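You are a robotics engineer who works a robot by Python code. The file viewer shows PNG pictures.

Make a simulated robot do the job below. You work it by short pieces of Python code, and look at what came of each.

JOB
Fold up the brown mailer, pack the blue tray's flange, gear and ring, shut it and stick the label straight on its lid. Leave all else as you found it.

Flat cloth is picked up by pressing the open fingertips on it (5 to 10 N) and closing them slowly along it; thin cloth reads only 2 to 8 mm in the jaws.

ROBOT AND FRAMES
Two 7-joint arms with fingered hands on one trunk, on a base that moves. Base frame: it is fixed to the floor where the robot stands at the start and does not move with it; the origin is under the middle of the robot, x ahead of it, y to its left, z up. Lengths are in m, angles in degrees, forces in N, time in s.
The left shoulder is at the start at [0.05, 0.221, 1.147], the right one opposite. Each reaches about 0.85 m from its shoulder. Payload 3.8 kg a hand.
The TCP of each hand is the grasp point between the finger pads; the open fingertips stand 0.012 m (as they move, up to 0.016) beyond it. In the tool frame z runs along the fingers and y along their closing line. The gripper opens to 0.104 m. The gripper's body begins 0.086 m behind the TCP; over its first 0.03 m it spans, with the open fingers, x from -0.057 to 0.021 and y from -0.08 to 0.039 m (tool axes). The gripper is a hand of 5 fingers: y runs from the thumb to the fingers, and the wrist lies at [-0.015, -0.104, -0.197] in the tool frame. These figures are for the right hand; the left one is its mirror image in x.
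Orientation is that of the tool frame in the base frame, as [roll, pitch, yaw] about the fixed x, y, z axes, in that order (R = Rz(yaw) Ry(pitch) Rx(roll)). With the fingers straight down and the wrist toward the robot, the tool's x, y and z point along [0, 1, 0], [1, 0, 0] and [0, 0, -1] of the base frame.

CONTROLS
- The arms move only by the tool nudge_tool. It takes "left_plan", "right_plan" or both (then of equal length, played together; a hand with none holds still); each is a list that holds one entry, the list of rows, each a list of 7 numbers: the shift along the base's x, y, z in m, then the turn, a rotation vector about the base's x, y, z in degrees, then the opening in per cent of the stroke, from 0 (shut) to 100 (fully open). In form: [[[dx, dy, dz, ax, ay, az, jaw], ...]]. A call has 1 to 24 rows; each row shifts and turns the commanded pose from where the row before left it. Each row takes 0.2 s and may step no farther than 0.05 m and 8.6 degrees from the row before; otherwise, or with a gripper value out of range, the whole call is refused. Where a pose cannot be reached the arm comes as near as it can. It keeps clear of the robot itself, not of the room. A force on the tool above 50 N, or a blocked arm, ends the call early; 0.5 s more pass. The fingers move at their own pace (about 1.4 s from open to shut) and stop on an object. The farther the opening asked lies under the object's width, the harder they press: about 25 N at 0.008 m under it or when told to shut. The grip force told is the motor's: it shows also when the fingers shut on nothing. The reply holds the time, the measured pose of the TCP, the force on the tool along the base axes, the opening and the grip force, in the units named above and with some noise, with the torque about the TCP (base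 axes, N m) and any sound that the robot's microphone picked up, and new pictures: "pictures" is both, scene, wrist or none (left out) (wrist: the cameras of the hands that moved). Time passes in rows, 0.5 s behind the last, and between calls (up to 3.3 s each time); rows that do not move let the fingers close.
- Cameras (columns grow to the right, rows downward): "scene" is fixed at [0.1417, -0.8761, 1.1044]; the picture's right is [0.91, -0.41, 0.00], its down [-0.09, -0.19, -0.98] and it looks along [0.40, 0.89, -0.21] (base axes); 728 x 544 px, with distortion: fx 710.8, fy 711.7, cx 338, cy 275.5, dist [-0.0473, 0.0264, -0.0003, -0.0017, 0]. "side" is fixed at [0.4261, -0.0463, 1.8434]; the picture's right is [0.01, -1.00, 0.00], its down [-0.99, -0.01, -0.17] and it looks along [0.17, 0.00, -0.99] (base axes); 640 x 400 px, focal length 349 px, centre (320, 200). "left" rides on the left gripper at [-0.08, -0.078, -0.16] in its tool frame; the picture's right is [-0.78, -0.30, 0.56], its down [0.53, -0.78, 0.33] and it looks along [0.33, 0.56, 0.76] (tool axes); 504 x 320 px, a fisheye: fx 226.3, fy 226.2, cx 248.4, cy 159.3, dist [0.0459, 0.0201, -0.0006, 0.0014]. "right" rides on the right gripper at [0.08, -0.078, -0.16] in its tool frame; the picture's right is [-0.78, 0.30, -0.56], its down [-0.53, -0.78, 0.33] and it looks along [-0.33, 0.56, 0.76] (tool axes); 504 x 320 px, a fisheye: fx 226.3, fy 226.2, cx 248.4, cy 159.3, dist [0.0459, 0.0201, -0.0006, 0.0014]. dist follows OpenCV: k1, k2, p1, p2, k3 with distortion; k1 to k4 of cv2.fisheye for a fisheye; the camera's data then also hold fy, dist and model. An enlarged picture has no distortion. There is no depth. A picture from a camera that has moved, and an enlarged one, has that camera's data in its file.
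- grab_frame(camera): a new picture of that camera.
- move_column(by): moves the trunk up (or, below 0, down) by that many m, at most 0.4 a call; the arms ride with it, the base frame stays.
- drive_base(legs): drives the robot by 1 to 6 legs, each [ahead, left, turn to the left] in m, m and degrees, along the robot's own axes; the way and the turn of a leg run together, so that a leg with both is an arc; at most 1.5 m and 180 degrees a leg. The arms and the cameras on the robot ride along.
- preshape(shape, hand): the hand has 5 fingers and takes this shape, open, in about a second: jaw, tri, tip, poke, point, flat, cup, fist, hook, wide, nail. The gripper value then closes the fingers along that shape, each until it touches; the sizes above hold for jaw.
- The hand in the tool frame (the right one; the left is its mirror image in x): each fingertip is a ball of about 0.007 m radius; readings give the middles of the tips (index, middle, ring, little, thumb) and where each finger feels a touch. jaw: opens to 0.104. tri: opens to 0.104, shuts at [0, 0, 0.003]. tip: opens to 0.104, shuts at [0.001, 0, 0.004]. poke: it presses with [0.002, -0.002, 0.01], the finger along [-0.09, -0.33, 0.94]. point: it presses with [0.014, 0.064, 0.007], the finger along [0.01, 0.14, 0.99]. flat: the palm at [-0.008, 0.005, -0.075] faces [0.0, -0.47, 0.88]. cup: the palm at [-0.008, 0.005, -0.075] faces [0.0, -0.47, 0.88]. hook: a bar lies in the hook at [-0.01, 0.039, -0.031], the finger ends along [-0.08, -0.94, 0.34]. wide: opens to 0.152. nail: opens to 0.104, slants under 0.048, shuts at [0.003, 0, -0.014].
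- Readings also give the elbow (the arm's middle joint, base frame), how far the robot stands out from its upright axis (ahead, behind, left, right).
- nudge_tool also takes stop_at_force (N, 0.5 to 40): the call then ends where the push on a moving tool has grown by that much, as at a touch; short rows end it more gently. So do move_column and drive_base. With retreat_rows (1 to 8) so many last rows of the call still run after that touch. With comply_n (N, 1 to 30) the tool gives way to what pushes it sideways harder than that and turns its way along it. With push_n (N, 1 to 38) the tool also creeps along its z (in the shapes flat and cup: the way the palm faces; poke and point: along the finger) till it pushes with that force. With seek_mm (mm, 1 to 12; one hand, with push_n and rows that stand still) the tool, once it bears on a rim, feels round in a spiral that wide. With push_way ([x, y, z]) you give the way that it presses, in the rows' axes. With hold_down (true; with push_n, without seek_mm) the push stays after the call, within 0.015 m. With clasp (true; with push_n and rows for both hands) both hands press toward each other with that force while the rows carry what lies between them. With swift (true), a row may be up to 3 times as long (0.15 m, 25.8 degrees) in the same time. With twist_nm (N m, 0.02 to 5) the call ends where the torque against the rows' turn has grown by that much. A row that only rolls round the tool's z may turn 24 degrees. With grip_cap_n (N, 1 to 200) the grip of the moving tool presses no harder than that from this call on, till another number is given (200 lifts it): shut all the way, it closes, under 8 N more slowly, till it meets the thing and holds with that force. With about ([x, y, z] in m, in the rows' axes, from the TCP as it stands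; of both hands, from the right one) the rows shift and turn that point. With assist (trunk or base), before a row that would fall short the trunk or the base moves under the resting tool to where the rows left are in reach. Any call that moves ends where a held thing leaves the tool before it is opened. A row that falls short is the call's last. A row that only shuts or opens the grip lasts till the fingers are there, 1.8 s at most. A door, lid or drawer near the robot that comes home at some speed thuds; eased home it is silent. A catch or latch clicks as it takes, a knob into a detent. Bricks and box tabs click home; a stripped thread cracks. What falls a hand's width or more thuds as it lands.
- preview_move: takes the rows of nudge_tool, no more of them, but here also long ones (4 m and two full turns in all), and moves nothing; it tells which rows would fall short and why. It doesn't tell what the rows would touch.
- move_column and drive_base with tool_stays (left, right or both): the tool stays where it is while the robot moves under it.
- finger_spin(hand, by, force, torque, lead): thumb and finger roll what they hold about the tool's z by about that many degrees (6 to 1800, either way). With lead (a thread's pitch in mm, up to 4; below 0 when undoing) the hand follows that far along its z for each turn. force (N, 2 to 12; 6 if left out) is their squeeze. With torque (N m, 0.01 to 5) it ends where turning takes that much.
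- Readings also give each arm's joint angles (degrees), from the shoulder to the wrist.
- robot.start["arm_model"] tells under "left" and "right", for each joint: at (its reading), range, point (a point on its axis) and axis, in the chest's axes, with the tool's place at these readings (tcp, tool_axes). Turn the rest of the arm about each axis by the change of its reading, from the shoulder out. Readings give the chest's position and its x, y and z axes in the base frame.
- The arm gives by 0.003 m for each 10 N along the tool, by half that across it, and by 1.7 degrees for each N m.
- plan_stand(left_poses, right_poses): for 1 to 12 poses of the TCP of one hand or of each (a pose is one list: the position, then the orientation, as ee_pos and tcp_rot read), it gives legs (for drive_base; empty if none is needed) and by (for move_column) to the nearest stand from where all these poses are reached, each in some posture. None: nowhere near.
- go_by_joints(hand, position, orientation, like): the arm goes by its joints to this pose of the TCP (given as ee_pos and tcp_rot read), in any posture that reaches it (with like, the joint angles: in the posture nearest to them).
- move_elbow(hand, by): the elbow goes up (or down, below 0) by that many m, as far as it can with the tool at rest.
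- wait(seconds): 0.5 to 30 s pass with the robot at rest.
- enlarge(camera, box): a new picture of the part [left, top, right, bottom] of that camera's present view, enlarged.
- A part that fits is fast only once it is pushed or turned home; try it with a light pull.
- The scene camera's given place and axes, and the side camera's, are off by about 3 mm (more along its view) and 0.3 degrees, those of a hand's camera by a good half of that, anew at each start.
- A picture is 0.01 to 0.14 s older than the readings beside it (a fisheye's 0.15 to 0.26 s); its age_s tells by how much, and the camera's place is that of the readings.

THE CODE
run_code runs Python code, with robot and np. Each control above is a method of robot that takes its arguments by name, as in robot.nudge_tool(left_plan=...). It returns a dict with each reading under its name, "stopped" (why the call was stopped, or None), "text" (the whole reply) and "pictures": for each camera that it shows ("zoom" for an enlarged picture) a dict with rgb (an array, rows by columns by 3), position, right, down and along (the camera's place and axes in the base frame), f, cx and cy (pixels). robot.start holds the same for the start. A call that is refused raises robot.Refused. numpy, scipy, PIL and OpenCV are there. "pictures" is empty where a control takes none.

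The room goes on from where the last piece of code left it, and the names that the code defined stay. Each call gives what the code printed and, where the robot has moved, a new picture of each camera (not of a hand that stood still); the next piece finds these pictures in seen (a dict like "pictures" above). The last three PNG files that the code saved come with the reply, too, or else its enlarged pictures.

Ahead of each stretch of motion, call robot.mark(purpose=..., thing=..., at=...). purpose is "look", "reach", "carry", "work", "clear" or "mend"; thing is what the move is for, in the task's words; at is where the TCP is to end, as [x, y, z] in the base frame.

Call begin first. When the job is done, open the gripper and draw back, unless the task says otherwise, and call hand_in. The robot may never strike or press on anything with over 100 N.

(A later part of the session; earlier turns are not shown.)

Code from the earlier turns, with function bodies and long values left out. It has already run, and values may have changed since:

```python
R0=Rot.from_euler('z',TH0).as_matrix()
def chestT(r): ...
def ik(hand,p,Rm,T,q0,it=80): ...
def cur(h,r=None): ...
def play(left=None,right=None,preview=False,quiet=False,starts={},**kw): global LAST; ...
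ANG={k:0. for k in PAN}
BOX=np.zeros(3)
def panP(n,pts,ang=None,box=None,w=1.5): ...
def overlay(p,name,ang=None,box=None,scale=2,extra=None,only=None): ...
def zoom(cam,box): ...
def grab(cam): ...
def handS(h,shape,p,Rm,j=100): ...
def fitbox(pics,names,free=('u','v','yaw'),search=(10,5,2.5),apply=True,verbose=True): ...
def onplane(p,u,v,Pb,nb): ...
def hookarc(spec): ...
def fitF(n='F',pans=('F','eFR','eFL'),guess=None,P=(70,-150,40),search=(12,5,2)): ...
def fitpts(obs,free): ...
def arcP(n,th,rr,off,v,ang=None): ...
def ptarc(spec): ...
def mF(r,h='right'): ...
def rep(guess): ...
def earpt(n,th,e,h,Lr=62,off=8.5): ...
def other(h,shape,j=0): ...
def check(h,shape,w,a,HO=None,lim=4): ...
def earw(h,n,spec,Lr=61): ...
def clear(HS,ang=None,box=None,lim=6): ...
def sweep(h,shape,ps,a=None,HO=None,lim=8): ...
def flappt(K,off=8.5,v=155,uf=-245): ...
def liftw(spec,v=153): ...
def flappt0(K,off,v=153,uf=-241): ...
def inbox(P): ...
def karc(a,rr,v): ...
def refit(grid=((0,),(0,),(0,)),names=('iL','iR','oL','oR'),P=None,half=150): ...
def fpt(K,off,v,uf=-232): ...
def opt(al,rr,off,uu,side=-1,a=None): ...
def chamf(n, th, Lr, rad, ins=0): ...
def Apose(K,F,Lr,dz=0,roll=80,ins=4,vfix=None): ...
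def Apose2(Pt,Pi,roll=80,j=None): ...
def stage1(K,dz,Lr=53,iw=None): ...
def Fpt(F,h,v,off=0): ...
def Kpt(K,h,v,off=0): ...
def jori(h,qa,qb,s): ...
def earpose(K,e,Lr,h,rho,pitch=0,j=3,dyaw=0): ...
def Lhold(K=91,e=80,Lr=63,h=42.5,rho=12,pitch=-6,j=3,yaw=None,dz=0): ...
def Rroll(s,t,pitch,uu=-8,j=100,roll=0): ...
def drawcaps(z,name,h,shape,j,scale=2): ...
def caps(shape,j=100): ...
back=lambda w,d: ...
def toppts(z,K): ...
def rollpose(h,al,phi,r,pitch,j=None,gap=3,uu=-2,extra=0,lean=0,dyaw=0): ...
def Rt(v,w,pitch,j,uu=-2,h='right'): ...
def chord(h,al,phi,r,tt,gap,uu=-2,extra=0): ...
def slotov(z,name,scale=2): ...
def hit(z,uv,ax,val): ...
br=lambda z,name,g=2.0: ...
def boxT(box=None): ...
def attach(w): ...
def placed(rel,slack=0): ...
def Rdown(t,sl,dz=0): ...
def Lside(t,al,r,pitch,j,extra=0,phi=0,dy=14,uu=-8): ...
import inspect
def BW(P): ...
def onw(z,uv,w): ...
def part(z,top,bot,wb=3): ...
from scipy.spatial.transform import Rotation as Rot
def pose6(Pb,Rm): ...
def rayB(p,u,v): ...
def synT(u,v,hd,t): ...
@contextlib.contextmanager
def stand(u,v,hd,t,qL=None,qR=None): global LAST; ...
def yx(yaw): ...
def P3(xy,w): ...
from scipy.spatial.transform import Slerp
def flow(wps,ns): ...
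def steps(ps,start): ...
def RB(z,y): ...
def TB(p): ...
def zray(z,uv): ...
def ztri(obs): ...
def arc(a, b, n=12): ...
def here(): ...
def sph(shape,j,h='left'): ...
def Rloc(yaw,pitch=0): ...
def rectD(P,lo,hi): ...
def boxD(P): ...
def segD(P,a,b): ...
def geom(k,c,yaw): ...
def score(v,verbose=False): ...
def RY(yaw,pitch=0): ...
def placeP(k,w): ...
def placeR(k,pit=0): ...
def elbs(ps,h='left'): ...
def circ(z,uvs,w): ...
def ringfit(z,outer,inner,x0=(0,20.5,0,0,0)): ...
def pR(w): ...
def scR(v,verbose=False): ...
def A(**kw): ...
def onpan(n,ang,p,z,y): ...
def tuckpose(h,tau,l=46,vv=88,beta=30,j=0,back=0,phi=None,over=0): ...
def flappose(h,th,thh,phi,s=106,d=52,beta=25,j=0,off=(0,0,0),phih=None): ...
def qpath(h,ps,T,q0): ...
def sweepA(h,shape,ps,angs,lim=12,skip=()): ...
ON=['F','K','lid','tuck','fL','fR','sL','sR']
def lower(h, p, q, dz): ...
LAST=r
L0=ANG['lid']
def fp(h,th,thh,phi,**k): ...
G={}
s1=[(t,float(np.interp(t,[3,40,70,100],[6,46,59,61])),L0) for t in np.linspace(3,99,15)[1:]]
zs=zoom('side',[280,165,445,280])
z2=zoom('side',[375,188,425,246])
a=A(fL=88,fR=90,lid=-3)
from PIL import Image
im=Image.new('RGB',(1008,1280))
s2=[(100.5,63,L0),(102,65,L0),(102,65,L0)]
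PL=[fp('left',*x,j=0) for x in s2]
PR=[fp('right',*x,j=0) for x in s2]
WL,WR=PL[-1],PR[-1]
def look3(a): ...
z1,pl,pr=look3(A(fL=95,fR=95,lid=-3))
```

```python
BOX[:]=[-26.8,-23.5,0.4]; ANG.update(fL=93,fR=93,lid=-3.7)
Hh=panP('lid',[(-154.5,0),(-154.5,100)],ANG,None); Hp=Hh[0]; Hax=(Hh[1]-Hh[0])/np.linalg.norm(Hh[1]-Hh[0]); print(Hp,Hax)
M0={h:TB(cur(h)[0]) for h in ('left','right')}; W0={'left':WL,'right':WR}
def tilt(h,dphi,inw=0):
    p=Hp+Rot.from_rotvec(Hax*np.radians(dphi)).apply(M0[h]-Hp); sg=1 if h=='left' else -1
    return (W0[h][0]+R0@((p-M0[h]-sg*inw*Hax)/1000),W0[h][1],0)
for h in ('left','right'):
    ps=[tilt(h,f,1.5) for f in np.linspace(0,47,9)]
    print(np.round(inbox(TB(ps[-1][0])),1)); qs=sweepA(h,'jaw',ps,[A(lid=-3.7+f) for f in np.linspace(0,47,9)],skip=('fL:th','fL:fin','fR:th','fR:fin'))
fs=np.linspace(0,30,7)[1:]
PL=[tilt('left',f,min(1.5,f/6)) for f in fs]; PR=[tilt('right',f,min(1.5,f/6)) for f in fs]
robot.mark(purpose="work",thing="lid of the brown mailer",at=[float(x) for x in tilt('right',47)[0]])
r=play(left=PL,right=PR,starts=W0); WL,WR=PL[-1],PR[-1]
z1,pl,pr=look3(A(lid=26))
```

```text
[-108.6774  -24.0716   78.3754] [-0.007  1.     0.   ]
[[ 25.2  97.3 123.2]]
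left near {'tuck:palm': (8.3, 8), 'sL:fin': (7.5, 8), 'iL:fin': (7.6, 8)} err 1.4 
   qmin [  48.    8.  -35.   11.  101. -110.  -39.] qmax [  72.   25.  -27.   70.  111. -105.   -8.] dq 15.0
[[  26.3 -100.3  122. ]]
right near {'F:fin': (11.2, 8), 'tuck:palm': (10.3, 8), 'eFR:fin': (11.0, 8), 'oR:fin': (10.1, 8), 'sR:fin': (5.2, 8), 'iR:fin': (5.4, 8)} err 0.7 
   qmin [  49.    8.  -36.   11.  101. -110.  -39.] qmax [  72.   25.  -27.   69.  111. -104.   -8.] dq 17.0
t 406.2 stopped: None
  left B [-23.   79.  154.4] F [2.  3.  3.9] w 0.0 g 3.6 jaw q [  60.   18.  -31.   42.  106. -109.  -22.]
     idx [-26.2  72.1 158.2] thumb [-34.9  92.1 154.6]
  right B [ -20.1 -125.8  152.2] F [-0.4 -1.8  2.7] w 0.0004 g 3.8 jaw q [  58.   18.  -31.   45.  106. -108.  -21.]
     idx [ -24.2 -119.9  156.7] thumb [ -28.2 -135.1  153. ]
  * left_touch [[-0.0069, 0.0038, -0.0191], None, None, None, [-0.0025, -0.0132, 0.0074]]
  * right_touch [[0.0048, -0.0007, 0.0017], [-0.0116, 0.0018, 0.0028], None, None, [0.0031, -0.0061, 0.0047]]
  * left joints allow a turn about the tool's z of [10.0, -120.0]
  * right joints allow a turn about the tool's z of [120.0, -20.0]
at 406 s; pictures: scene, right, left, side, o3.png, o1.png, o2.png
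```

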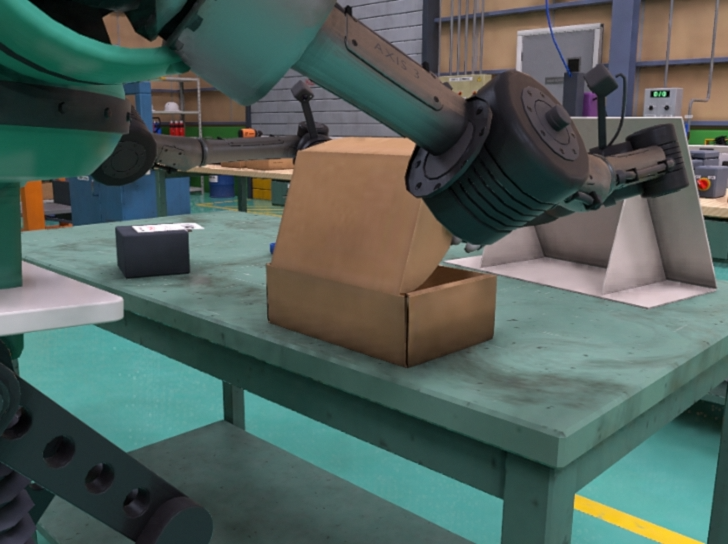

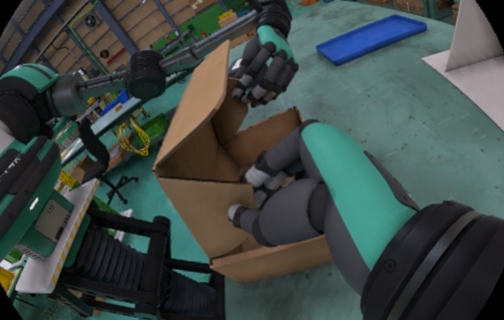

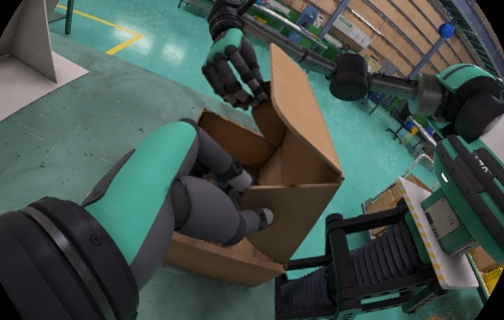

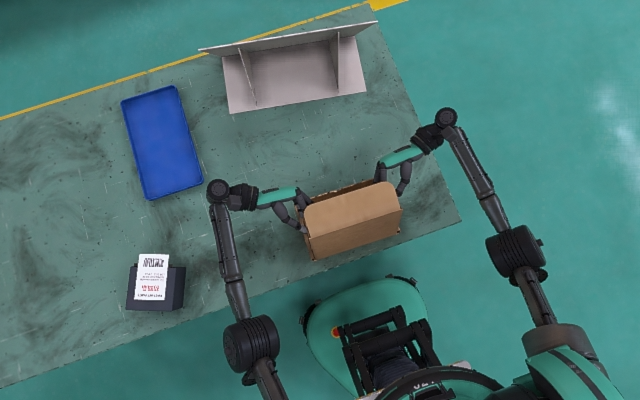

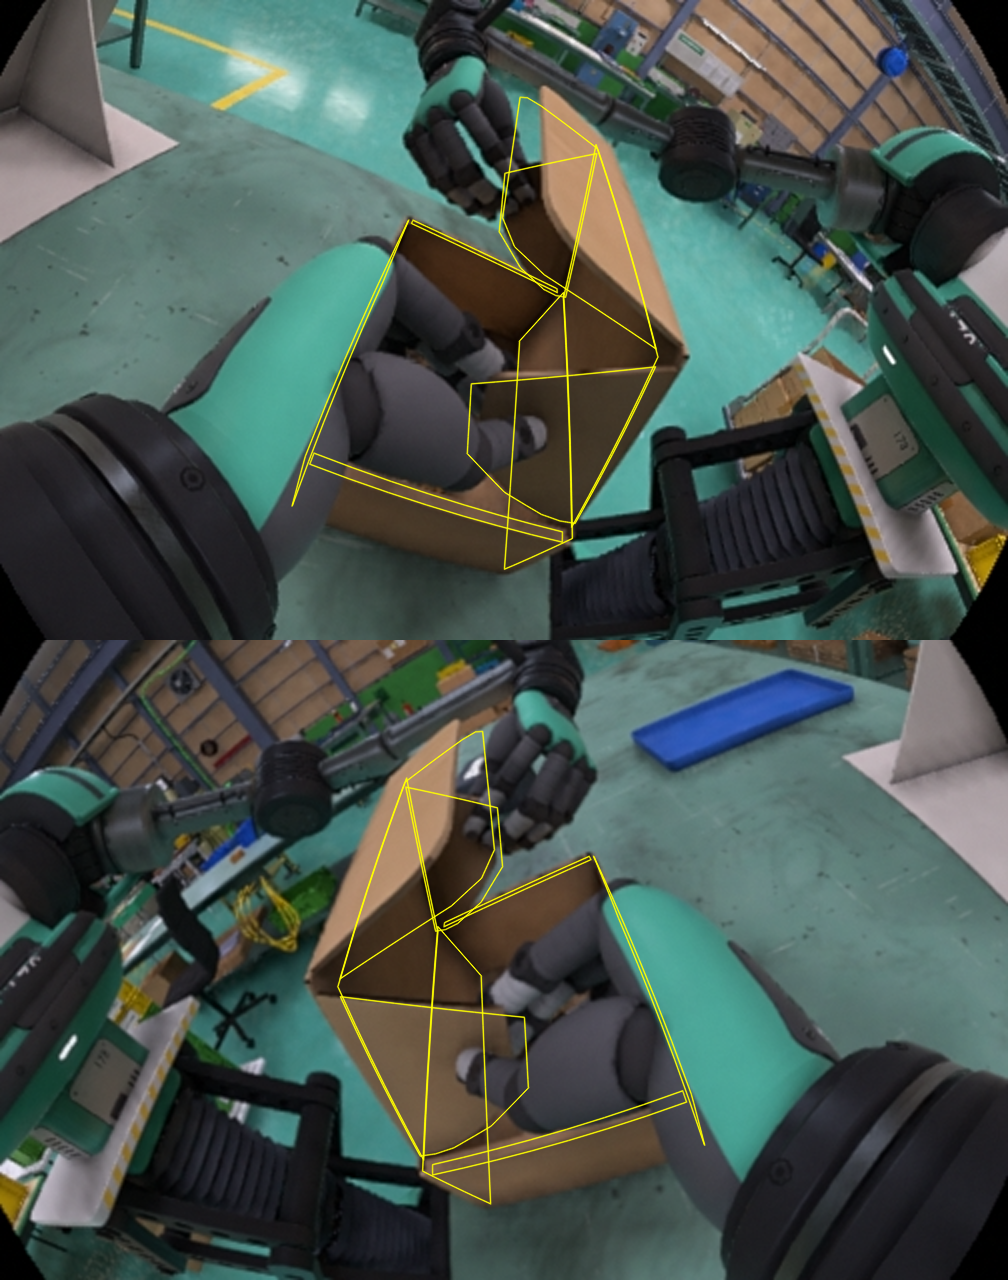

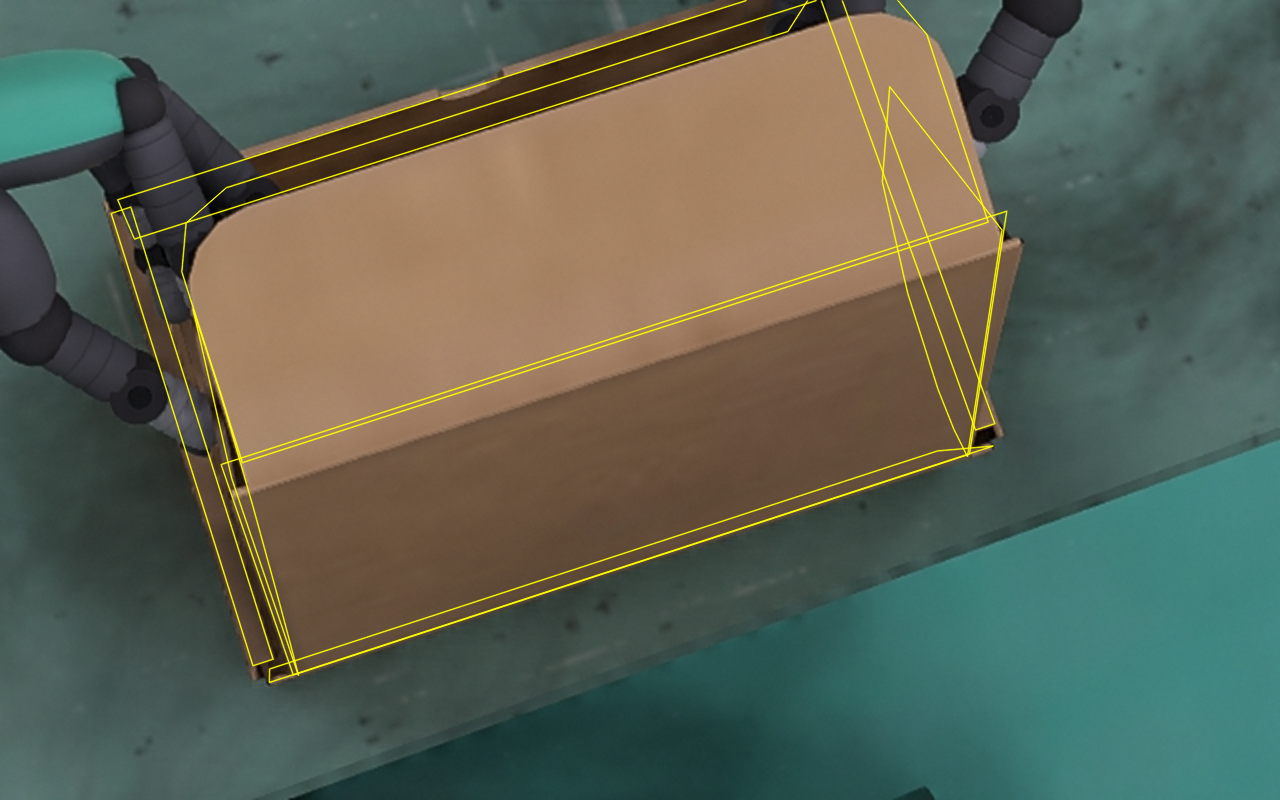

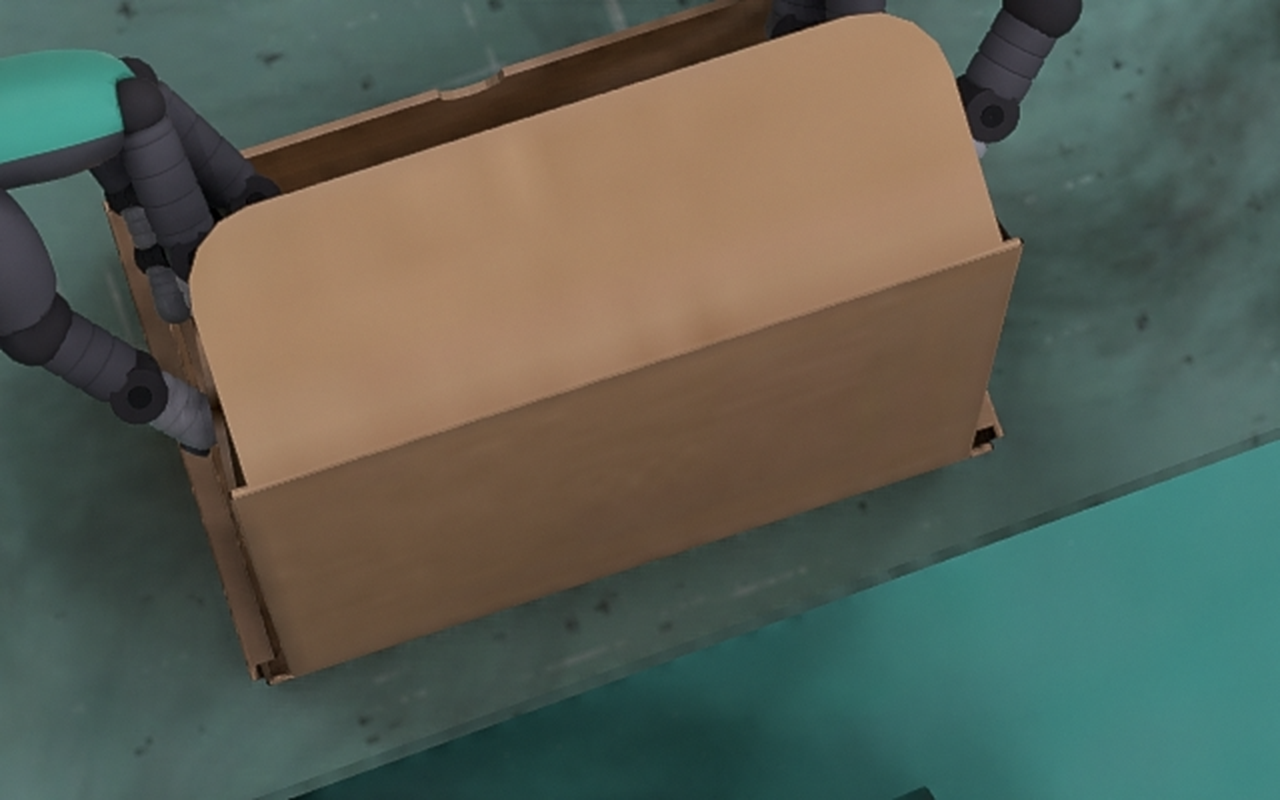

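```python
def tilt2(h,f):
    p,Rm,j=tilt(h,f,1.5+0.5*(f-30)/18); sg=1 if h=='left' else -1
    ax=Rm[:,1]*np.sign(Rm[:,1]@(R0@np.array([0,-1.,0])))   # about the pinch axis: wrist up
    R2=Rot.from_rotvec(ax*np.radians(6*(f-30)/18)).as_matrix()@Rm
    return (p,R2,0)
fs=np.linspace(30,48,5)[1:]
PL=[tilt2('left',f) for f in fs]; PR=[tilt2('right',f) for f in fs]
print((R0.T@PL[-1][1])[:,2].round(2),(R0.T@WL[1])[:,2].round(2),(R0.T@PR[-1][1])[:,2].round(2))
for h,ps in (('left',PL),('right',PR)): sweepA(h,'jaw',ps,[A(lid=-7+f) for f in fs],skip=('fL:th','fL:fin','fR:th','fR:fin'))
if (R0.T@PL[-1][1])[2,2]<(R0.T@WL[1])[2,2] and (R0.T@PR[-1][1])[2,2]<(R0.T@WR[1])[2,2]:
    r=play(left=PL,right=PR,starts={'left':WL,'right':WR},grip_cap_n=5); WL,WR=PL[-1],PR[-1]
    z1,pl,pr=look3(A(lid=40))
```

```text
[-0.76 -0.39 -0.52] [-0.81 -0.41 -0.43] [-0.78  0.35 -0.52]
left near {'tuck:palm': (8.5, 3), 'sL:fin': (8.0, 3), 'iL:fin': (8.4, 3)} err 0.0 
   qmin [  61.   14.  -34.   30.  100. -108.  -33.] qmax [  65.   16.  -32.   39.  104. -106.  -25.] dq 3.0
right near {'tuck:palm': (10.5, 3), 'eFR:fin': (11.8, 3), 'oR:fin': (10.5, 3), 'sR:fin': (5.9, 3), 'iR:fin': (6.4, 3)} err 0.0 
   qmin [  61.   14.  -34.   32.  100. -107.  -33.] qmax [  64.   16.  -32.   40.  104. -105.  -25.] dq 3.0
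t 407.5 stopped: None
  left B [ -3.2  78.1 122.7] F [0.3 3.6 1.3] w 0.0 g 4.8 jaw q [  65.   14.  -34.   31.  100. -107.  -33.]
     idx [ -6.7  71.  125.9] thumb [-12.7  89.9 119.8]
  right B [  -0.4 -124.3  121. ] F [-1.2 -1.5  2.3] w 0.0 g 4.9 jaw q [  63.   15.  -33.   34.  101. -106.  -32.]
     idx [  -4.9 -118.2  124.8] thumb [  -6.8 -133.3  119.7]
  * left_touch [[-0.0059, 0.0041, -0.0216], None, None, None, [-0.0008, -0.0101, 0.0063]]
  * right_touch [[0.0039, -0.001, 0.0012], [-0.0103, 0.0015, 0.004], None, None, [0.0018, -0.0053, 0.0052]]
  * left joints allow a turn about the tool's z of [0.0, -120.0]
  * right joints allow a turn about the tool's z of [130.0, -10.0]
at 407 s; pictures: scene, right, left, side, o3.png, o1.png, o2.png
```

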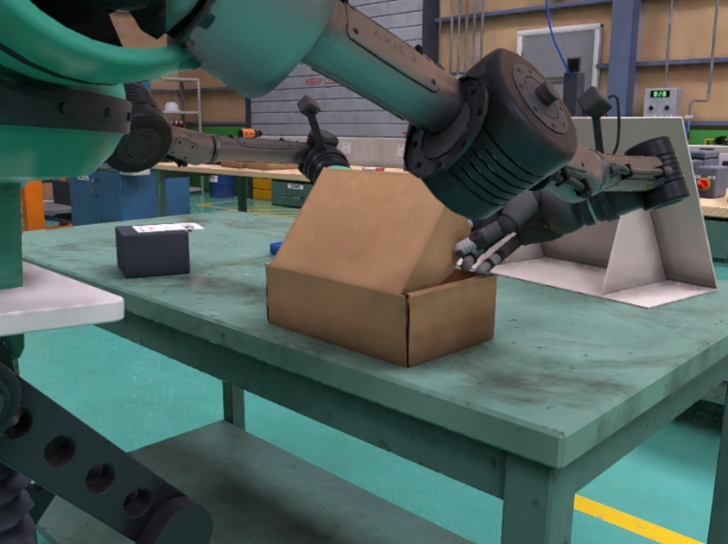

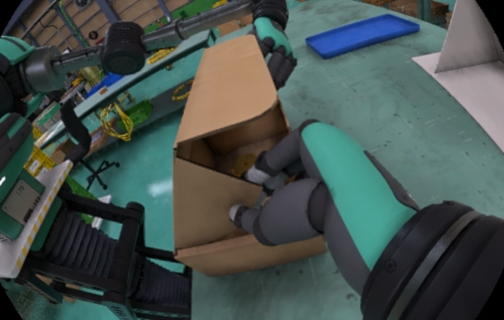

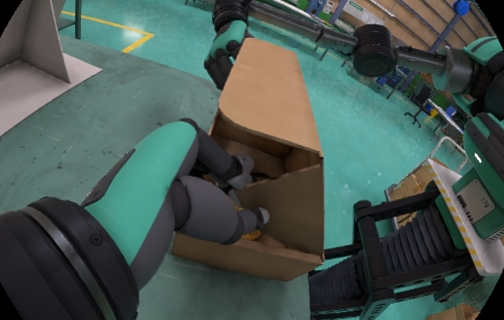

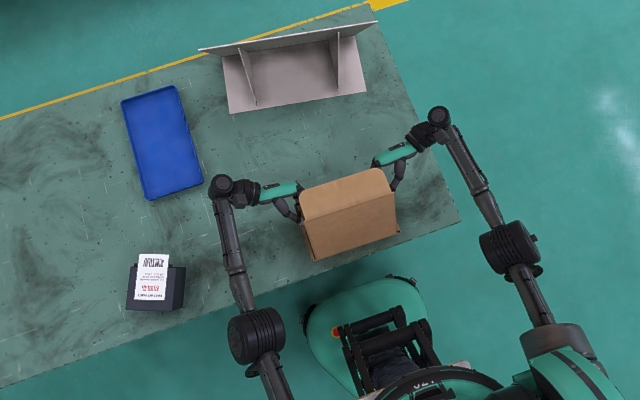

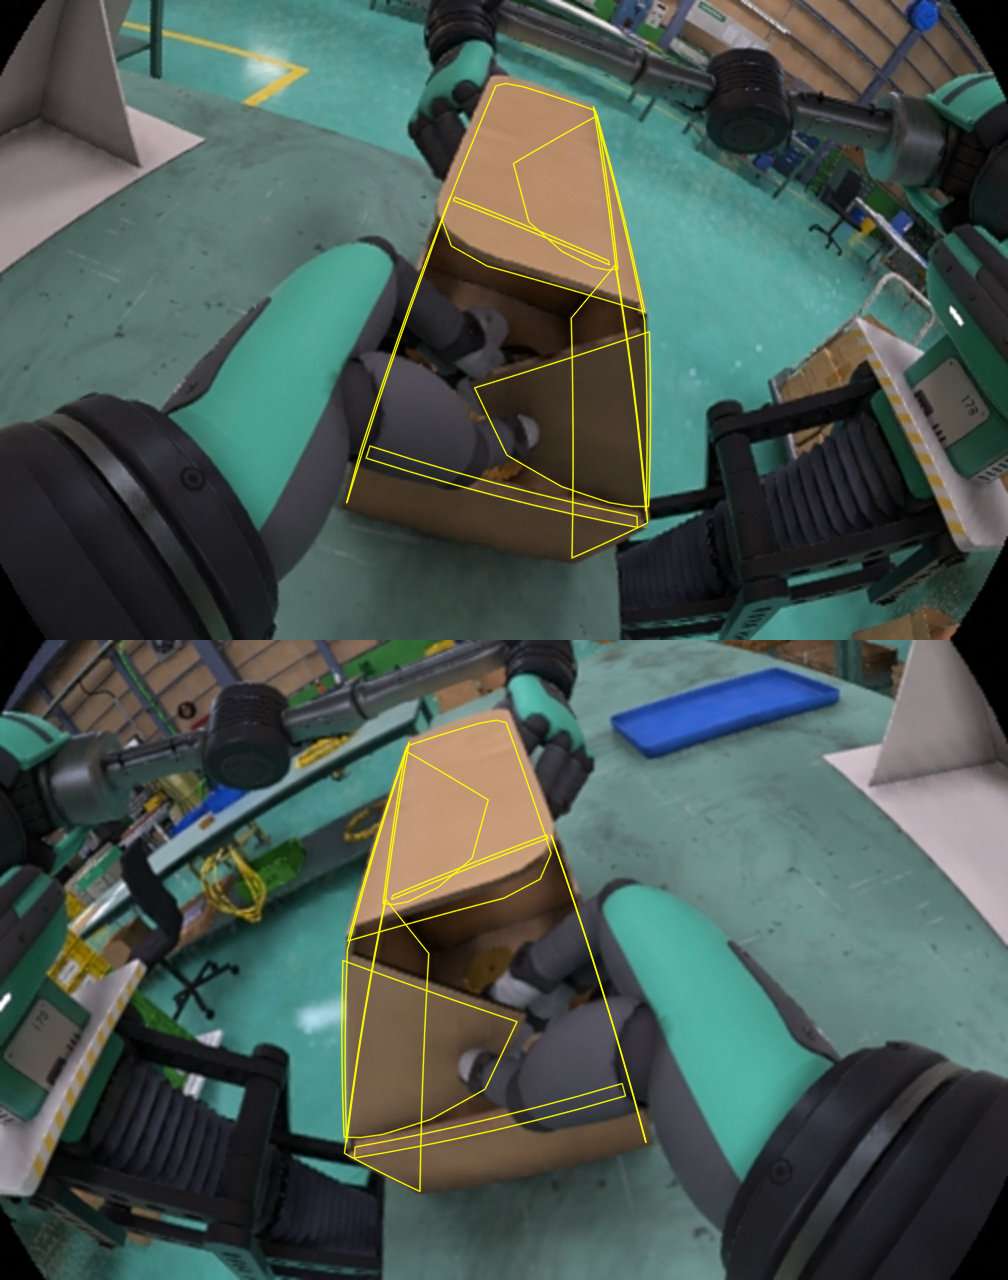

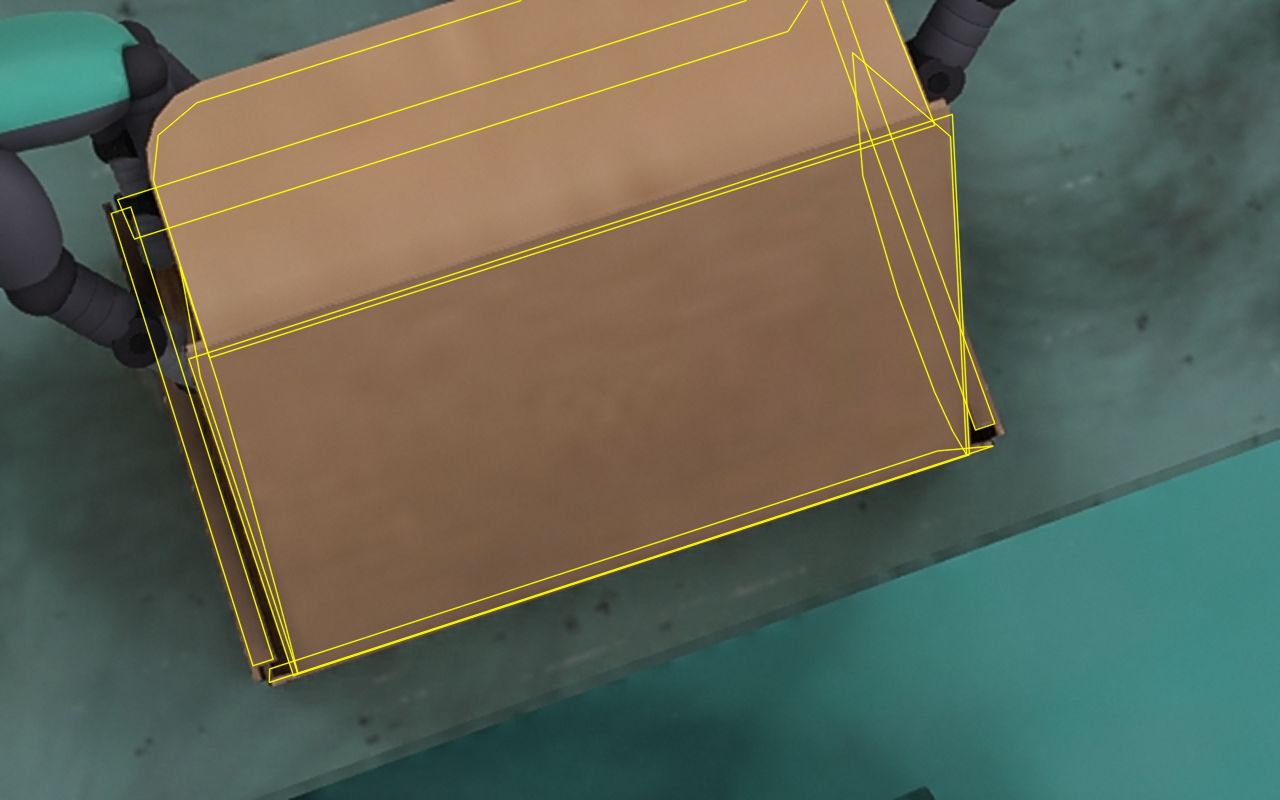

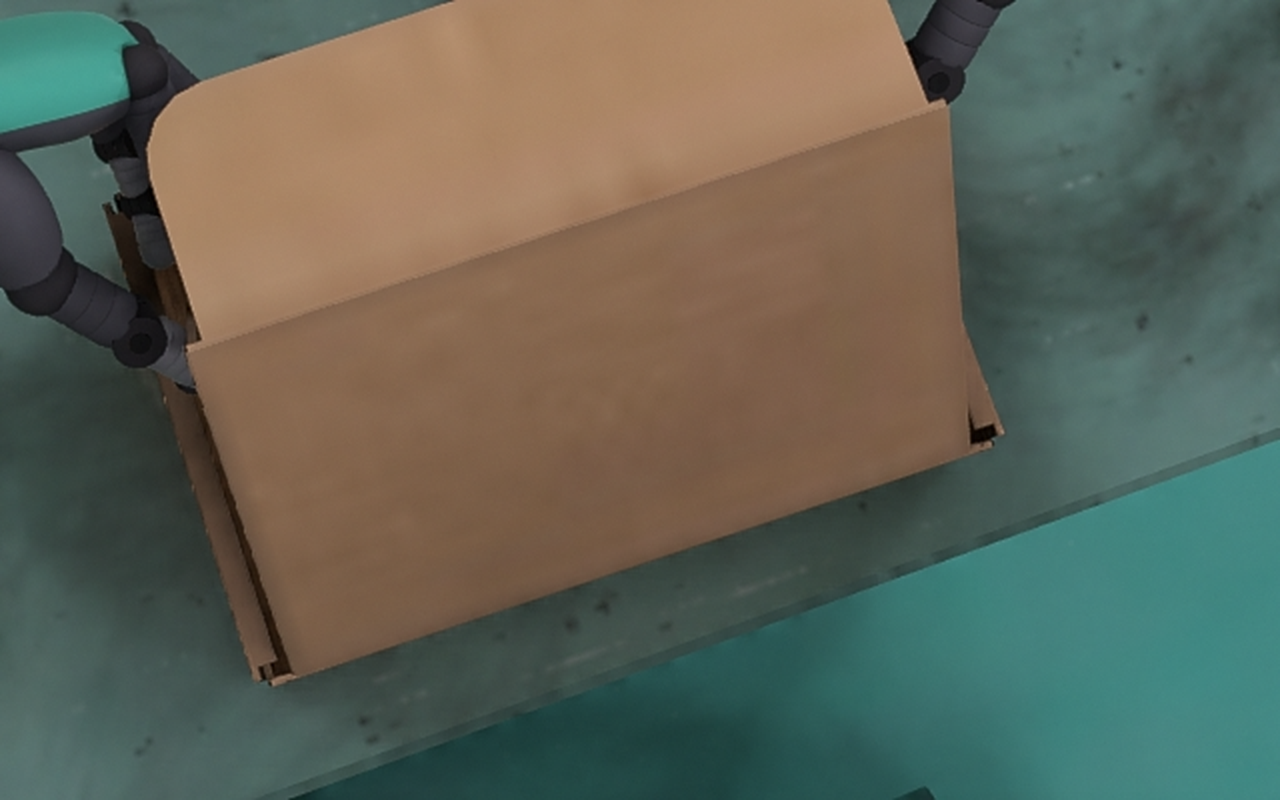

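```python
ANG.update(lid=41.3,tuck=58,fL=88,fR=88)
def relp(h,du,dv,dw,dth,dbe,j,base=None):
    p,Rm=base if base is not None else cur(h); sg=1 if h=='left' else -1
    ax=Rm[:,1]*np.sign(Rm[:,1]@(R0@np.array([0,-1.,0])))
    R2=Rot.from_rotvec([0,0,np.radians(sg*dth)]).as_matrix()@Rot.from_rotvec(ax*np.radians(dbe)).as_matrix()@Rm
    return (p+R0@np.array([du,sg*dv,dw])/1000,R2,j)
for h in ('left','right'):
    q=np.array(LAST[h+'_joint angles'])
    for x in [(0,2,0,0,0,20),(8,5,0,3,0,36),(18,7,1,7,2,42),(26,12,2,12,4,44),(30,30,4,18,6,44),(28,55,8,25,8,42),(15,80,14,33,8,40)]:
        p=relp(h,*x); o=ik(h,p[0],p[1],chestT(LAST),q); q=o[0]
        print(h,x,q.round(0),round(o[1]*1000,1),clear(handS(h,'jaw',*p),ANG,None,10))
```

```text
left (0, 2, 0, 0, 0, 20) [  66.   14.  -34.   29.  100. -107.  -34.] 0.0 {'fL:th': -3.5}
left (8, 5, 0, 3, 0, 36) [  65.   15.  -33.   29.  100. -105.  -33.] 0.0 {'F:fin': 9.4, 'fL:th': 6.2}
left (18, 7, 1, 7, 2, 42) [  63.   17.  -32.   35.  100. -101.  -30.] 0.0 {'fL:th': 9.6}
left (26, 12, 2, 12, 4, 44) [ 59.  21. -31.  43. 100. -96. -25.] 0.0 {}
left (30, 30, 4, 18, 6, 44) [ 55.  26. -29.  53. 100. -92. -20.] 0.0 {}
left (28, 55, 8, 25, 8, 42) [ 49.  32. -26.  63. 100. -86. -15.] 0.1 {}
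left (15, 80, 14, 33, 8, 40) [ 40.  39. -21.  75. 101. -80.  -8.] 0.1 {}
right (0, 2, 0, 0, 0, 20) [  64.   14.  -34.   32.  100. -106.  -33.] 0.0 {'fR:th': -3.8}
right (8, 5, 0, 3, 0, 36) [  64.   15.  -33.   32.  101. -104.  -32.] 0.0 {'F:fin': 7.8, 'fR:th': 6.1}
right (18, 7, 1, 7, 2, 42) [  61.   17.  -32.   38.  100. -100.  -29.] 0.0 {'fR:th': 9.7}
right (26, 12, 2, 12, 4, 44) [ 58.  21. -30.  45. 100. -96. -24.] 0.0 {}
right (30, 30, 4, 18, 6, 44) [ 53.  26. -28.  55. 100. -91. -20.] 0.0 {}
right (28, 55, 8, 25, 8, 42) [ 47.  32. -25.  66. 100. -85. -14.] 0.1 {}
right (15, 80, 14, 33, 8, 40) [ 38.  39. -20.  78. 101. -79.  -7.] 0.1 {}
at 407 s; pictures: none, as the robot has not moved
```

```python
def tipy(j): return 6.5+0.52*j
def byTip(P,Rm,j,tip): return (BW(P)-Rm@np.array(tip)/1000,Rm,j)
def tuckpush(phi,tau,pit,j=45,l=39,gap=0,vv=10):
    P=panP('tuck',[(-304-l,vv)],A(lid=phi,tuck=tau),None,w=-7.3-gap)[0]
    return byTip(P,RY(BOX[2],pit),j,(-2.5,tipy(j),4))
def stopL(gap=1,vv=22,w=60,j=70):
    P=panP('K',[(-77.5-(w-1.5),vv)],ANG,None,w=-8.5-gap)[0]
    a=np.radians(14+BOX[2]); b=np.radians(30)
    Rm=RB((np.sin(a)*np.cos(b),-np.cos(a)*np.cos(b),-np.sin(b)),(np.cos(a),np.sin(a),0))
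    return byTip(P,Rm,j,(-6,tipy(j),3.5))
WD=[(0,2,0,0,0,20),(8,5,0,3,0,36),(18,7,1,7,2,42),(26,12,2,12,4,44),(30,30,4,18,6,44),(28,55,8,25,8,42)]
WDp={h:[relp(h,*x) for x in WD] for h in ('left','right')}
pL=stopL(gap=7); print(TB(pL[0])); Sl=Slerp([0,1],Rot.from_matrix([WDp['left'][-1][1],pL[1]]))
LT=flow([WDp['left'][-1],(BW([-40,178,125]),Sl([0.35])[0].as_matrix(),50),(BW([-150,150,95]),Sl([0.8])[0].as_matrix(),65),(BW(TB(pL[0])+[-12,70,12]),pL[1],70),pL],[4,4,3,3])
pRr=tuckpush(38,56,14,gap=24); print(TB(pRr[0])); Sr=Slerp([0,1],Rot.from_matrix([WDp['right'][-1][1],pRr[1]]))
RT=flow([WDp['right'][-1],(BW([22,-200,195]),Sr([0.3])[0].as_matrix(),44),(BW([12,-130,252]),Sr([0.7])[0].as_matrix(),45),pRr],[4,5,5])
Lp=WDp['left']+LT; Rp=WDp['right']+RT
print(steps(Lp,cur('left')),steps(Rp,cur('right')))
for a in (A(lid=41),A(lid=32)):
    sweepA('left','jaw',Lp[4:],[a]*len(Lp),lim=20); sweepA('right','jaw',Rp[4:],[a]*len(Rp),lim=20)
elbs(Lp); elbs(Rp,'right')
```

```text
[-167.803    -7.0105   55.4923]
[-12.1471 -10.335  244.6357]
(np.float64(35.6), np.float64(7.3)) (np.float64(29.0), np.float64(7.3))
left near {'fL:fin': (13.6, 11), 'K:fin': (8.3, 15), 'lid:fin': (11.1, 15), 'eKL:fin': (11.7, 11), 'oL:fin': (15.0, 11), 'sL:fin': (19.0, 11), 'iL:fin': (19.0, 11), 'table:fin': (18.5, 15)} err 0.1 
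   qmin [-39.  15. -29.  53.  28. -92. -20.] qmax [ 55.  53.  16. 140. 106. -26.  44.] dq 20.0
right near {'F:fin': (19.9, 0), 'oR:fin': (19.4, 0), 'sR:fin': (19.8, 0), 'fR:fin': (19.9, 0)} err 0.1 
   qmin [  47.   14.  -59.   55.   52. -109.  -20.] qmax [ 80.  43. -25.  99. 100. -83.  64.] dq 11.0
left near {'K:fin': (8.3, 15), 'lid:fin': (11.0, 15), 'eKL:fin': (11.7, 11), 'oL:fin': (15.0, 11), 'sL:fin': (19.0, 11), 'iL:fin': (19.0, 11), 'fL:fin': (13.3, 11), 'table:fin': (18.5, 15)} err 0.1 
   qmin [-39.  15. -29.  53.  28. -92. -20.] qmax [ 55.  53.  16. 140. 106. -26.  44.] dq 20.0
right near {'F:fin': (19.9, 0), 'oR:fin': (19.4, 0), 'sR:fin': (19.8, 0), 'tuck:fin': (12.2, 15)} err 0.1 
   qmin [  47.   14.  -59.   55.   52. -109.  -20.] qmax [ 80.  43. -25.  99. 100. -83.  64.] dq 11.0
2 [  63.   17.  -32.   35.  100. -101.  -30.] dq 6 err 0.0 elb [-224.  261.  250.]
5 [ 49.  32. -26.  63. 100. -86. -15.] dq 11 err 0.1 elb [-283.  331.  213.]
8 [ 27.  44. -14.  87. 105. -73.  -4.] dq 8 err 0.0 elb [-373.  386.  190.]
11 [-13.  53.   8. 115. 105. -50.   7.] dq 17 err 0.2 elb [-507.  420.  203.]
14 [-39.  48.  11. 134.  79. -27.  28.] dq 13 err 0.0 elb [-592.  401.  213.]
17 [-38.  25.  -7. 140.  38. -30.  44.] dq 6 err 0.0 elb [-636.  301.  157.]
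19 [-32.  15. -15. 136.  28. -34.  44.] dq 5 err 0.0 elb [-623.  251.  129.]
2 [  61.   17.  -32.   38.  100. -100.  -29.] dq 6 err 0.0 elb [-214. -325.  244.]
5 [ 47.  32. -25.  66. 100. -85. -14.] dq 11 err 0.1 elb [-271. -398.  207.]
8 [ 49.  41. -26.  82.  93. -83.   4.] dq 6 err 0.0 elb [-283. -435.  230.]
11 [ 57.  43. -32.  93.  81. -86.  23.] dq 7 err 0.0 elb [-269. -440.  259.]
14 [ 68.  36. -42.  99.  68. -95.  42.] dq 6 err 0.0 elb [-232. -408.  286.]
17 [  75.   25.  -52.   98.   58. -103.   56.] dq 4 err 0.0 elb [-199. -353.  304.]
19 [  80.   14.  -59.   92.   52. -109.   64.] dq 6 err 0.0 elb [-183. -297.  318.]
at 407 s; pictures: none, as the robot has not moved
```

```python
T=chestT(LAST)
def stopL(gap=1,vv=50,w=56,j=60,roll=0,beta=20,yaw=0):
    a=np.radians(yaw+BOX[2]); b=np.radians(beta)
    z=np.array([np.sin(a)*np.cos(b),-np.cos(a)*np.cos(b),-np.sin(b)]); y=np.array([np.cos(a),np.sin(a),0])
    y=Rot.from_rotvec(-z*np.radians(roll)).apply(y); Rm=RB(z,y)
    P,rr=sph('jaw',j); Q=P@(R0.T@Rm).T; idx=np.argmax(np.where(P[:,2]>-45,Q[:,0]+rr,-1e9))
    Kp=panP('K',[(-77.5-(w-1.5),vv)],ANG,None,w=-gap)[0]
    return (BW(Kp-Q[idx]-np.array([rr[idx],0,0])),Rm,j)
q5=qpath('left',WDp['left'],T,LAST['left_joint angles'])[-1][0]
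for roll,beta,yaw,j in ((0,20,0,60),(0,10,0,60),(30,15,5,40),(60,15,8,30),(85,15,10,20),(85,25,12,20)):
    pL=stopL(roll=roll,beta=beta,yaw=yaw,j=j); Sl=Slerp([0,1],Rot.from_matrix([WDp['left'][-1][1],pL[1]]))
    LT=flow([WDp['left'][-1],(BW([-40,178,125]),Sl([0.35])[0].as_matrix(),50),(BW([-140,150,95]),Sl([0.8])[0].as_matrix(),j),(BW(TB(pL[0])+[-12,60,12]),pL[1],j),pL],[4,4,3,3])
    o=qpath('left',LT,T,q5); print(roll,beta,yaw,(R0.T@pL[1])[:,1].round(2),TB(pL[0]).round(0),o[-1][0].round(0),round(o[-1][1],1),o[-1][3].round(0),'dq',np.abs(np.diff([x[0] for x in o],axis=0)).max().round(0),clear(handS('left','jaw',*pL),ANG,None,12))
rng=np.random.default_rng(0); rg=np.array(robot.start['arm_model']['left']['range'])
def allik(h,p,Rm,T,n=14):
    rg=np.array(robot.start['arm_model'][h]['range']); out=[]
    for i in range(n):
        o=ik(h,p,Rm,T,rg[:,0]+rng.uniform(0.2,0.8,7)*(rg[:,1]-rg[:,0]))
        if o[1]<0.001 and o[2]<0.5: out.append((o[0].round(0).tolist(),TB(o[3][3]).round(0).tolist()))
    return out
for nm,z,y,P in (('from right, thumb up',(0.1,0.99,0),(0,0,-1),(14,464,76)),('place, z ahead',(0.9,-0.2,-0.4),(-0.4,0,-0.9),(-55,-70,110))):
    print(nm); [print('  ',x) for x in allik('left',BW(P),RB(z,y),T)[:6]]
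```

```text
0 20 0 [1.   0.01 0.  ] [-163.   -7.   37.] [-21.  32. -18. 122.  77. -25.  16.] 0.0 [-560.  331.  134.] dq 13.0 {'floor:fin': 10.7, 'K:fin': 1.0, 'table:fin': -5.1}
0 10 0 [1.   0.01 0.  ] [-163.  -10.   43.] [-22.  25. -14. 117.  99. -30.  -3.] 0.0 [-572.  300.  122.] dq 13.0 {'floor:fin': 7.6, 'K:fin': 1.0, 'table:fin': -3.6, 'table:palm': 4.2}
30 15 5 [ 0.85  0.21 -0.48] [-153.  -17.   61.] [-16.  34. -22. 132.  38. -39.  87.] 0.0 [-539.  338.  133.] dq 22.0 {'K:fin': 1.0, 'table:fin': 10.6}
60 15 8 [ 0.46  0.29 -0.84] [-136.  -21.   76.] [  7.  44. -35. 132.  43. -58. 131.] 0.0 [-445.  377.  157.] dq 23.0 {'K:fin': 1.0, 'K:palm': 6.0, 'lid:fin': 8.4, 'lid:palm': 5.9}
85 15 10 [ 0.04  0.27 -0.96] [-125.   23.   72.] [ 17.  52. -34. 126.  69. -65. 142.] 0.0 [-416.  406.  193.] dq 18.0 {'K:fin': 1.0, 'K:palm': 5.0, 'K:th': 9.8, 'lid:palm': 10.3, 'lid:th': 9.5, 'eKL:fin': 10.6, 'eKL:palm': 5.6, 'oL:palm': 7.9, 'fL:palm': 11.4}
85 25 12 [-0.01  0.43 -0.9 ] [-124.   20.   72.] [ 23.  47. -38. 127.  60. -78. 152.] 0.0 [-392.  387.  181.] dq 21.0 {'K:fin': 1.0, 'K:palm': 7.5, 'K:th': 7.6, 'lid:palm': 10.4, 'lid:th': 7.3, 'eKL:palm': 10.1, 'oL:palm': 11.4, 'fL:palm': 11.3}
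from right, thumb up
   ([105.0, 33.0, -147.0, 74.0, -112.0, 75.0, 135.0], [-228.0, 336.0, 398.0])
   ([43.0, -19.0, 40.0, 74.0, -81.0, -66.0, -119.0], [-282.0, 112.0, 169.0])
   ([46.0, -22.0, 46.0, 74.0, -87.0, -62.0, -120.0], [-274.0, 98.0, 182.0])
   ([37.0, 30.0, -27.0, 74.0, -15.0, -99.0, -90.0], [-316.0, 320.0, 172.0])
   ([44.0, 38.0, -42.0, 74.0, -1.0, -100.0, -81.0], [-308.0, 351.0, 203.0])
   ([51.0, 43.0, -56.0, 74.0, 10.0, -100.0, -75.0], [-300.0, 367.0, 230.0])
place, z ahead
   ([46.0, 17.0, -64.0, 117.0, 24.0, -97.0, -118.0], [-279.0, 251.0, 170.0])
   ([126.0, 5.0, -132.0, 117.0, -114.0, 43.0, 113.0], [-218.0, 192.0, 511.0])
   ([62.0, 23.0, -78.0, 117.0, -144.0, 89.0, 74.0], [-239.0, 276.0, 232.0])
   ([38.0, 13.0, -57.0, 117.0, -163.0, 100.0, 54.0], [-303.0, 230.0, 144.0])
   ([45.0, 17.0, -63.0, 117.0, -156.0, 97.0, 61.0], [-280.0, 249.0, 168.0])
at 407 s; pictures: none, as the robot has not moved
```

```python
def stopL(gap=1,vv=20,w=50,j=25,yaw=-55,lean=10):
    Rm=R0@Rot.from_euler('y',-lean,degrees=True).as_matrix()@R0.T@RY(yaw+BOX[2])
    P,rr=sph('jaw',j); Q=P@(R0.T@Rm).T; idx=np.argmax(np.where(P[:,2]>-60,Q[:,0]+rr,-1e9))
    Kp=panP('K',[(-77.5-(w-1.5),vv)],ANG,None,w=-gap)[0]
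    return (BW(Kp-Q[idx]-np.array([rr[idx],0,0])),Rm,j),P[idx]
for yaw,lean in ((-45,10),(-60,15),(-75,10)):
    pL,pc_=stopL(yaw=yaw,lean=lean,w=60); Sl=Slerp([0,1],Rot.from_matrix([WDp['left'][-1][1],pL[1]]))
    LT=flow([WDp['left'][-1],(BW([-40,175,122]),Sl([0.4])[0].as_matrix(),35),(BW([-150,140,85]),Sl([0.85])[0].as_matrix(),25),(BW(TB(pL[0])+[-16,50,10]),pL[1],25),pL],[4,4,3,3])
    o=qpath('left',LT,T,q5); print(yaw,lean,pc_,TB(pL[0]).round(0),o[-1][0].round(0),round(o[-1][1],1),o[-1][3].round(0),'dq',np.abs(np.diff([x[0] for x in o],axis=0)).max().round(0),clear(handS('left','jaw',*pL),ANG,None,12))
qR5=qpath('right',Rp,T,LAST['right_joint angles'])[-1][0]
sq=[(40,t,14) for t in (58,70,82,94,107)]+[(f,107,14+(f-40)*0.8) for f in (48,56,64,70,74)]
for x in sq:
    p=tuckpush(*x); o=ik('right',p[0],p[1],T,qR5); qR5=o[0]
    print(x,TB(p[0]).round(0),qR5.round(0),round(o[1]*1000,1),round(o[2],1),clear(handS('right','jaw',*p),A(lid=x[0],tuck=x[1]),None,14))
```

```text
-45 10 [ 43.   37.8 -55. ] [-165.   -7.   -4.] [  3.  34. -43. 131.  12. -62.   7.] 0.0 [-462.  332.  122.] dq 17.0 {'K:fin': 1.0, 'lid:fin': 9.8, 'table:fin': -7.3}
-60 15 [ 43.   19.5 -15. ] [-159.   -8.   33.] [  8.  36. -41. 134.  25. -63. -10.] 0.0 [-441.  343.  131.] dq 15.0 {'K:fin': 0.8, 'lid:fin': 1.1}
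-75 10 [ 43.   19.5 -15. ] [-161.    4.   37.] [ 17.  40. -40. 130.  47. -68. -25.] 0.0 [-407.  357.  149.] dq 11.0 {'K:fin': 1.0, 'lid:fin': 1.6}
(40, 58, 14) [ -8. -10. 215.] [  77.   15.  -61.   93.   50. -106.   64.] 0.0 0.0 {'tuck:fin': -0.0}
(40, 70, 14) [ -7. -10. 206.] [  76.   15.  -61.   93.   50. -105.   64.] 0.1 0.0 {'lid:th': 13.0, 'tuck:fin': -0.0}
(40, 82, 14) [ -9. -10. 198.] [  75.   16.  -62.   93.   49. -104.   65.] 0.1 0.0 {'lid:th': 9.3, 'tuck:fin': -0.1, 'tuck:th': 11.8}
(40, 94, 14) [-12. -10. 191.] [  74.   16.  -62.   94.   49. -104.   65.] 0.1 0.0 {'lid:th': 7.2, 'tuck:fin': -0.1, 'tuck:th': 13.1}
(40, 107, 14) [-17. -10. 183.] [  73.   16.  -63.   96.   49. -104.   66.] 0.1 0.0 {'lid:th': 6.8, 'tuck:fin': -0.1}
(48, 107, 20.4) [ -4. -10. 169.] [  74.   14.  -62.   86.   52. -103.   61.] 0.0 0.0 {'lid:th': 6.2, 'tuck:fin': -0.2}
(56, 107, 26.8) [  7. -10. 152.] [  74.   11.  -62.   76.   55. -102.   56.] 0.0 0.0 {'lid:th': 5.5, 'tuck:fin': -0.2}
(64, 107, 33.2) [ 16. -10. 135.] [  75.    7.  -62.   65.   58. -101.   51.] 0.0 0.0 {'lid:th': 4.9, 'tuck:fin': -0.2}
(70, 107, 38.0) [ 21. -10. 121.] [  76.    3.  -62.   55.   60. -101.   47.] 0.0 0.0 {'lid:th': 4.3, 'tuck:fin': -0.2}
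(74, 107, 41.2) [ 23. -10. 112.] [  76.    0.  -62.   48.   61. -101.   43.] 0.0 0.0 {'F:fin': 6.9, 'lid:th': 3.9, 'tuck:fin': -0.2}
at 407 s; pictures: none, as the robot has not moved
```

```python
robot.mark(purpose="clear",thing="side flaps of the mailer's lid",at=[float(x) for x in WDp['right'][-1][0]])
# commanded poses lie a few mm inside the measured ones: the first row takes that up
r=play(left=WDp['left'],right=WDp['right'],starts={'left':WL,'right':WR},grip_cap_n=200)
def look3(a,box=[285,160,430,275]):
    z1=zoom('side',box); pl=grab('left'); pr=grab('right')
    overlay(pl,'a.png',ang=a,scale=2,only=ON); overlay(pr,'b.png',ang=a,scale=2,only=ON)
    im=Image.new('RGB',(1008,1280)); im.paste(Image.open('a.png'),(0,0)); im.paste(Image.open('b.png'),(0,640)); im.save('o3.png')
    overlay(z1,'o1.png',ang=a,scale=2,only=ON)
    return z1,pl,pr
z1,pl,pr=look3(A(lid=38)); zc=zoom('scene',[245,130,520,375]); overlay(zc,'o2.png',ang=A(lid=38),scale=1,only=ON)
```

```text
t 409.7 stopped: None
  left B [ 24.2 135.9 130.5] F [-0.9 -0.3  0. ] w 0.0431 g 0.1 jaw q [ 49.  32. -26.  63. 101. -86. -15.]
     idx [ 42.1 111.5 133.2] thumb [  0.3 153.2 128.2]
  right B [  25.5 -178.8  129.7] F [-0.1 -0.2 -0.1] w 0.0431 g 0.1 jaw q [ 46.  33. -26.  67. 101. -85. -14.]
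     idx [  41.6 -155.1  132.5] thumb [   1.4 -197.   126.3]
  * left joints allow a turn about the tool's z of [40.0, -130.0]
  * right joints allow a turn about the tool's z of [130.0, -40.0]
at 410 s; pictures: scene, right, left, side, o3.png, o1.png, o2.png
```

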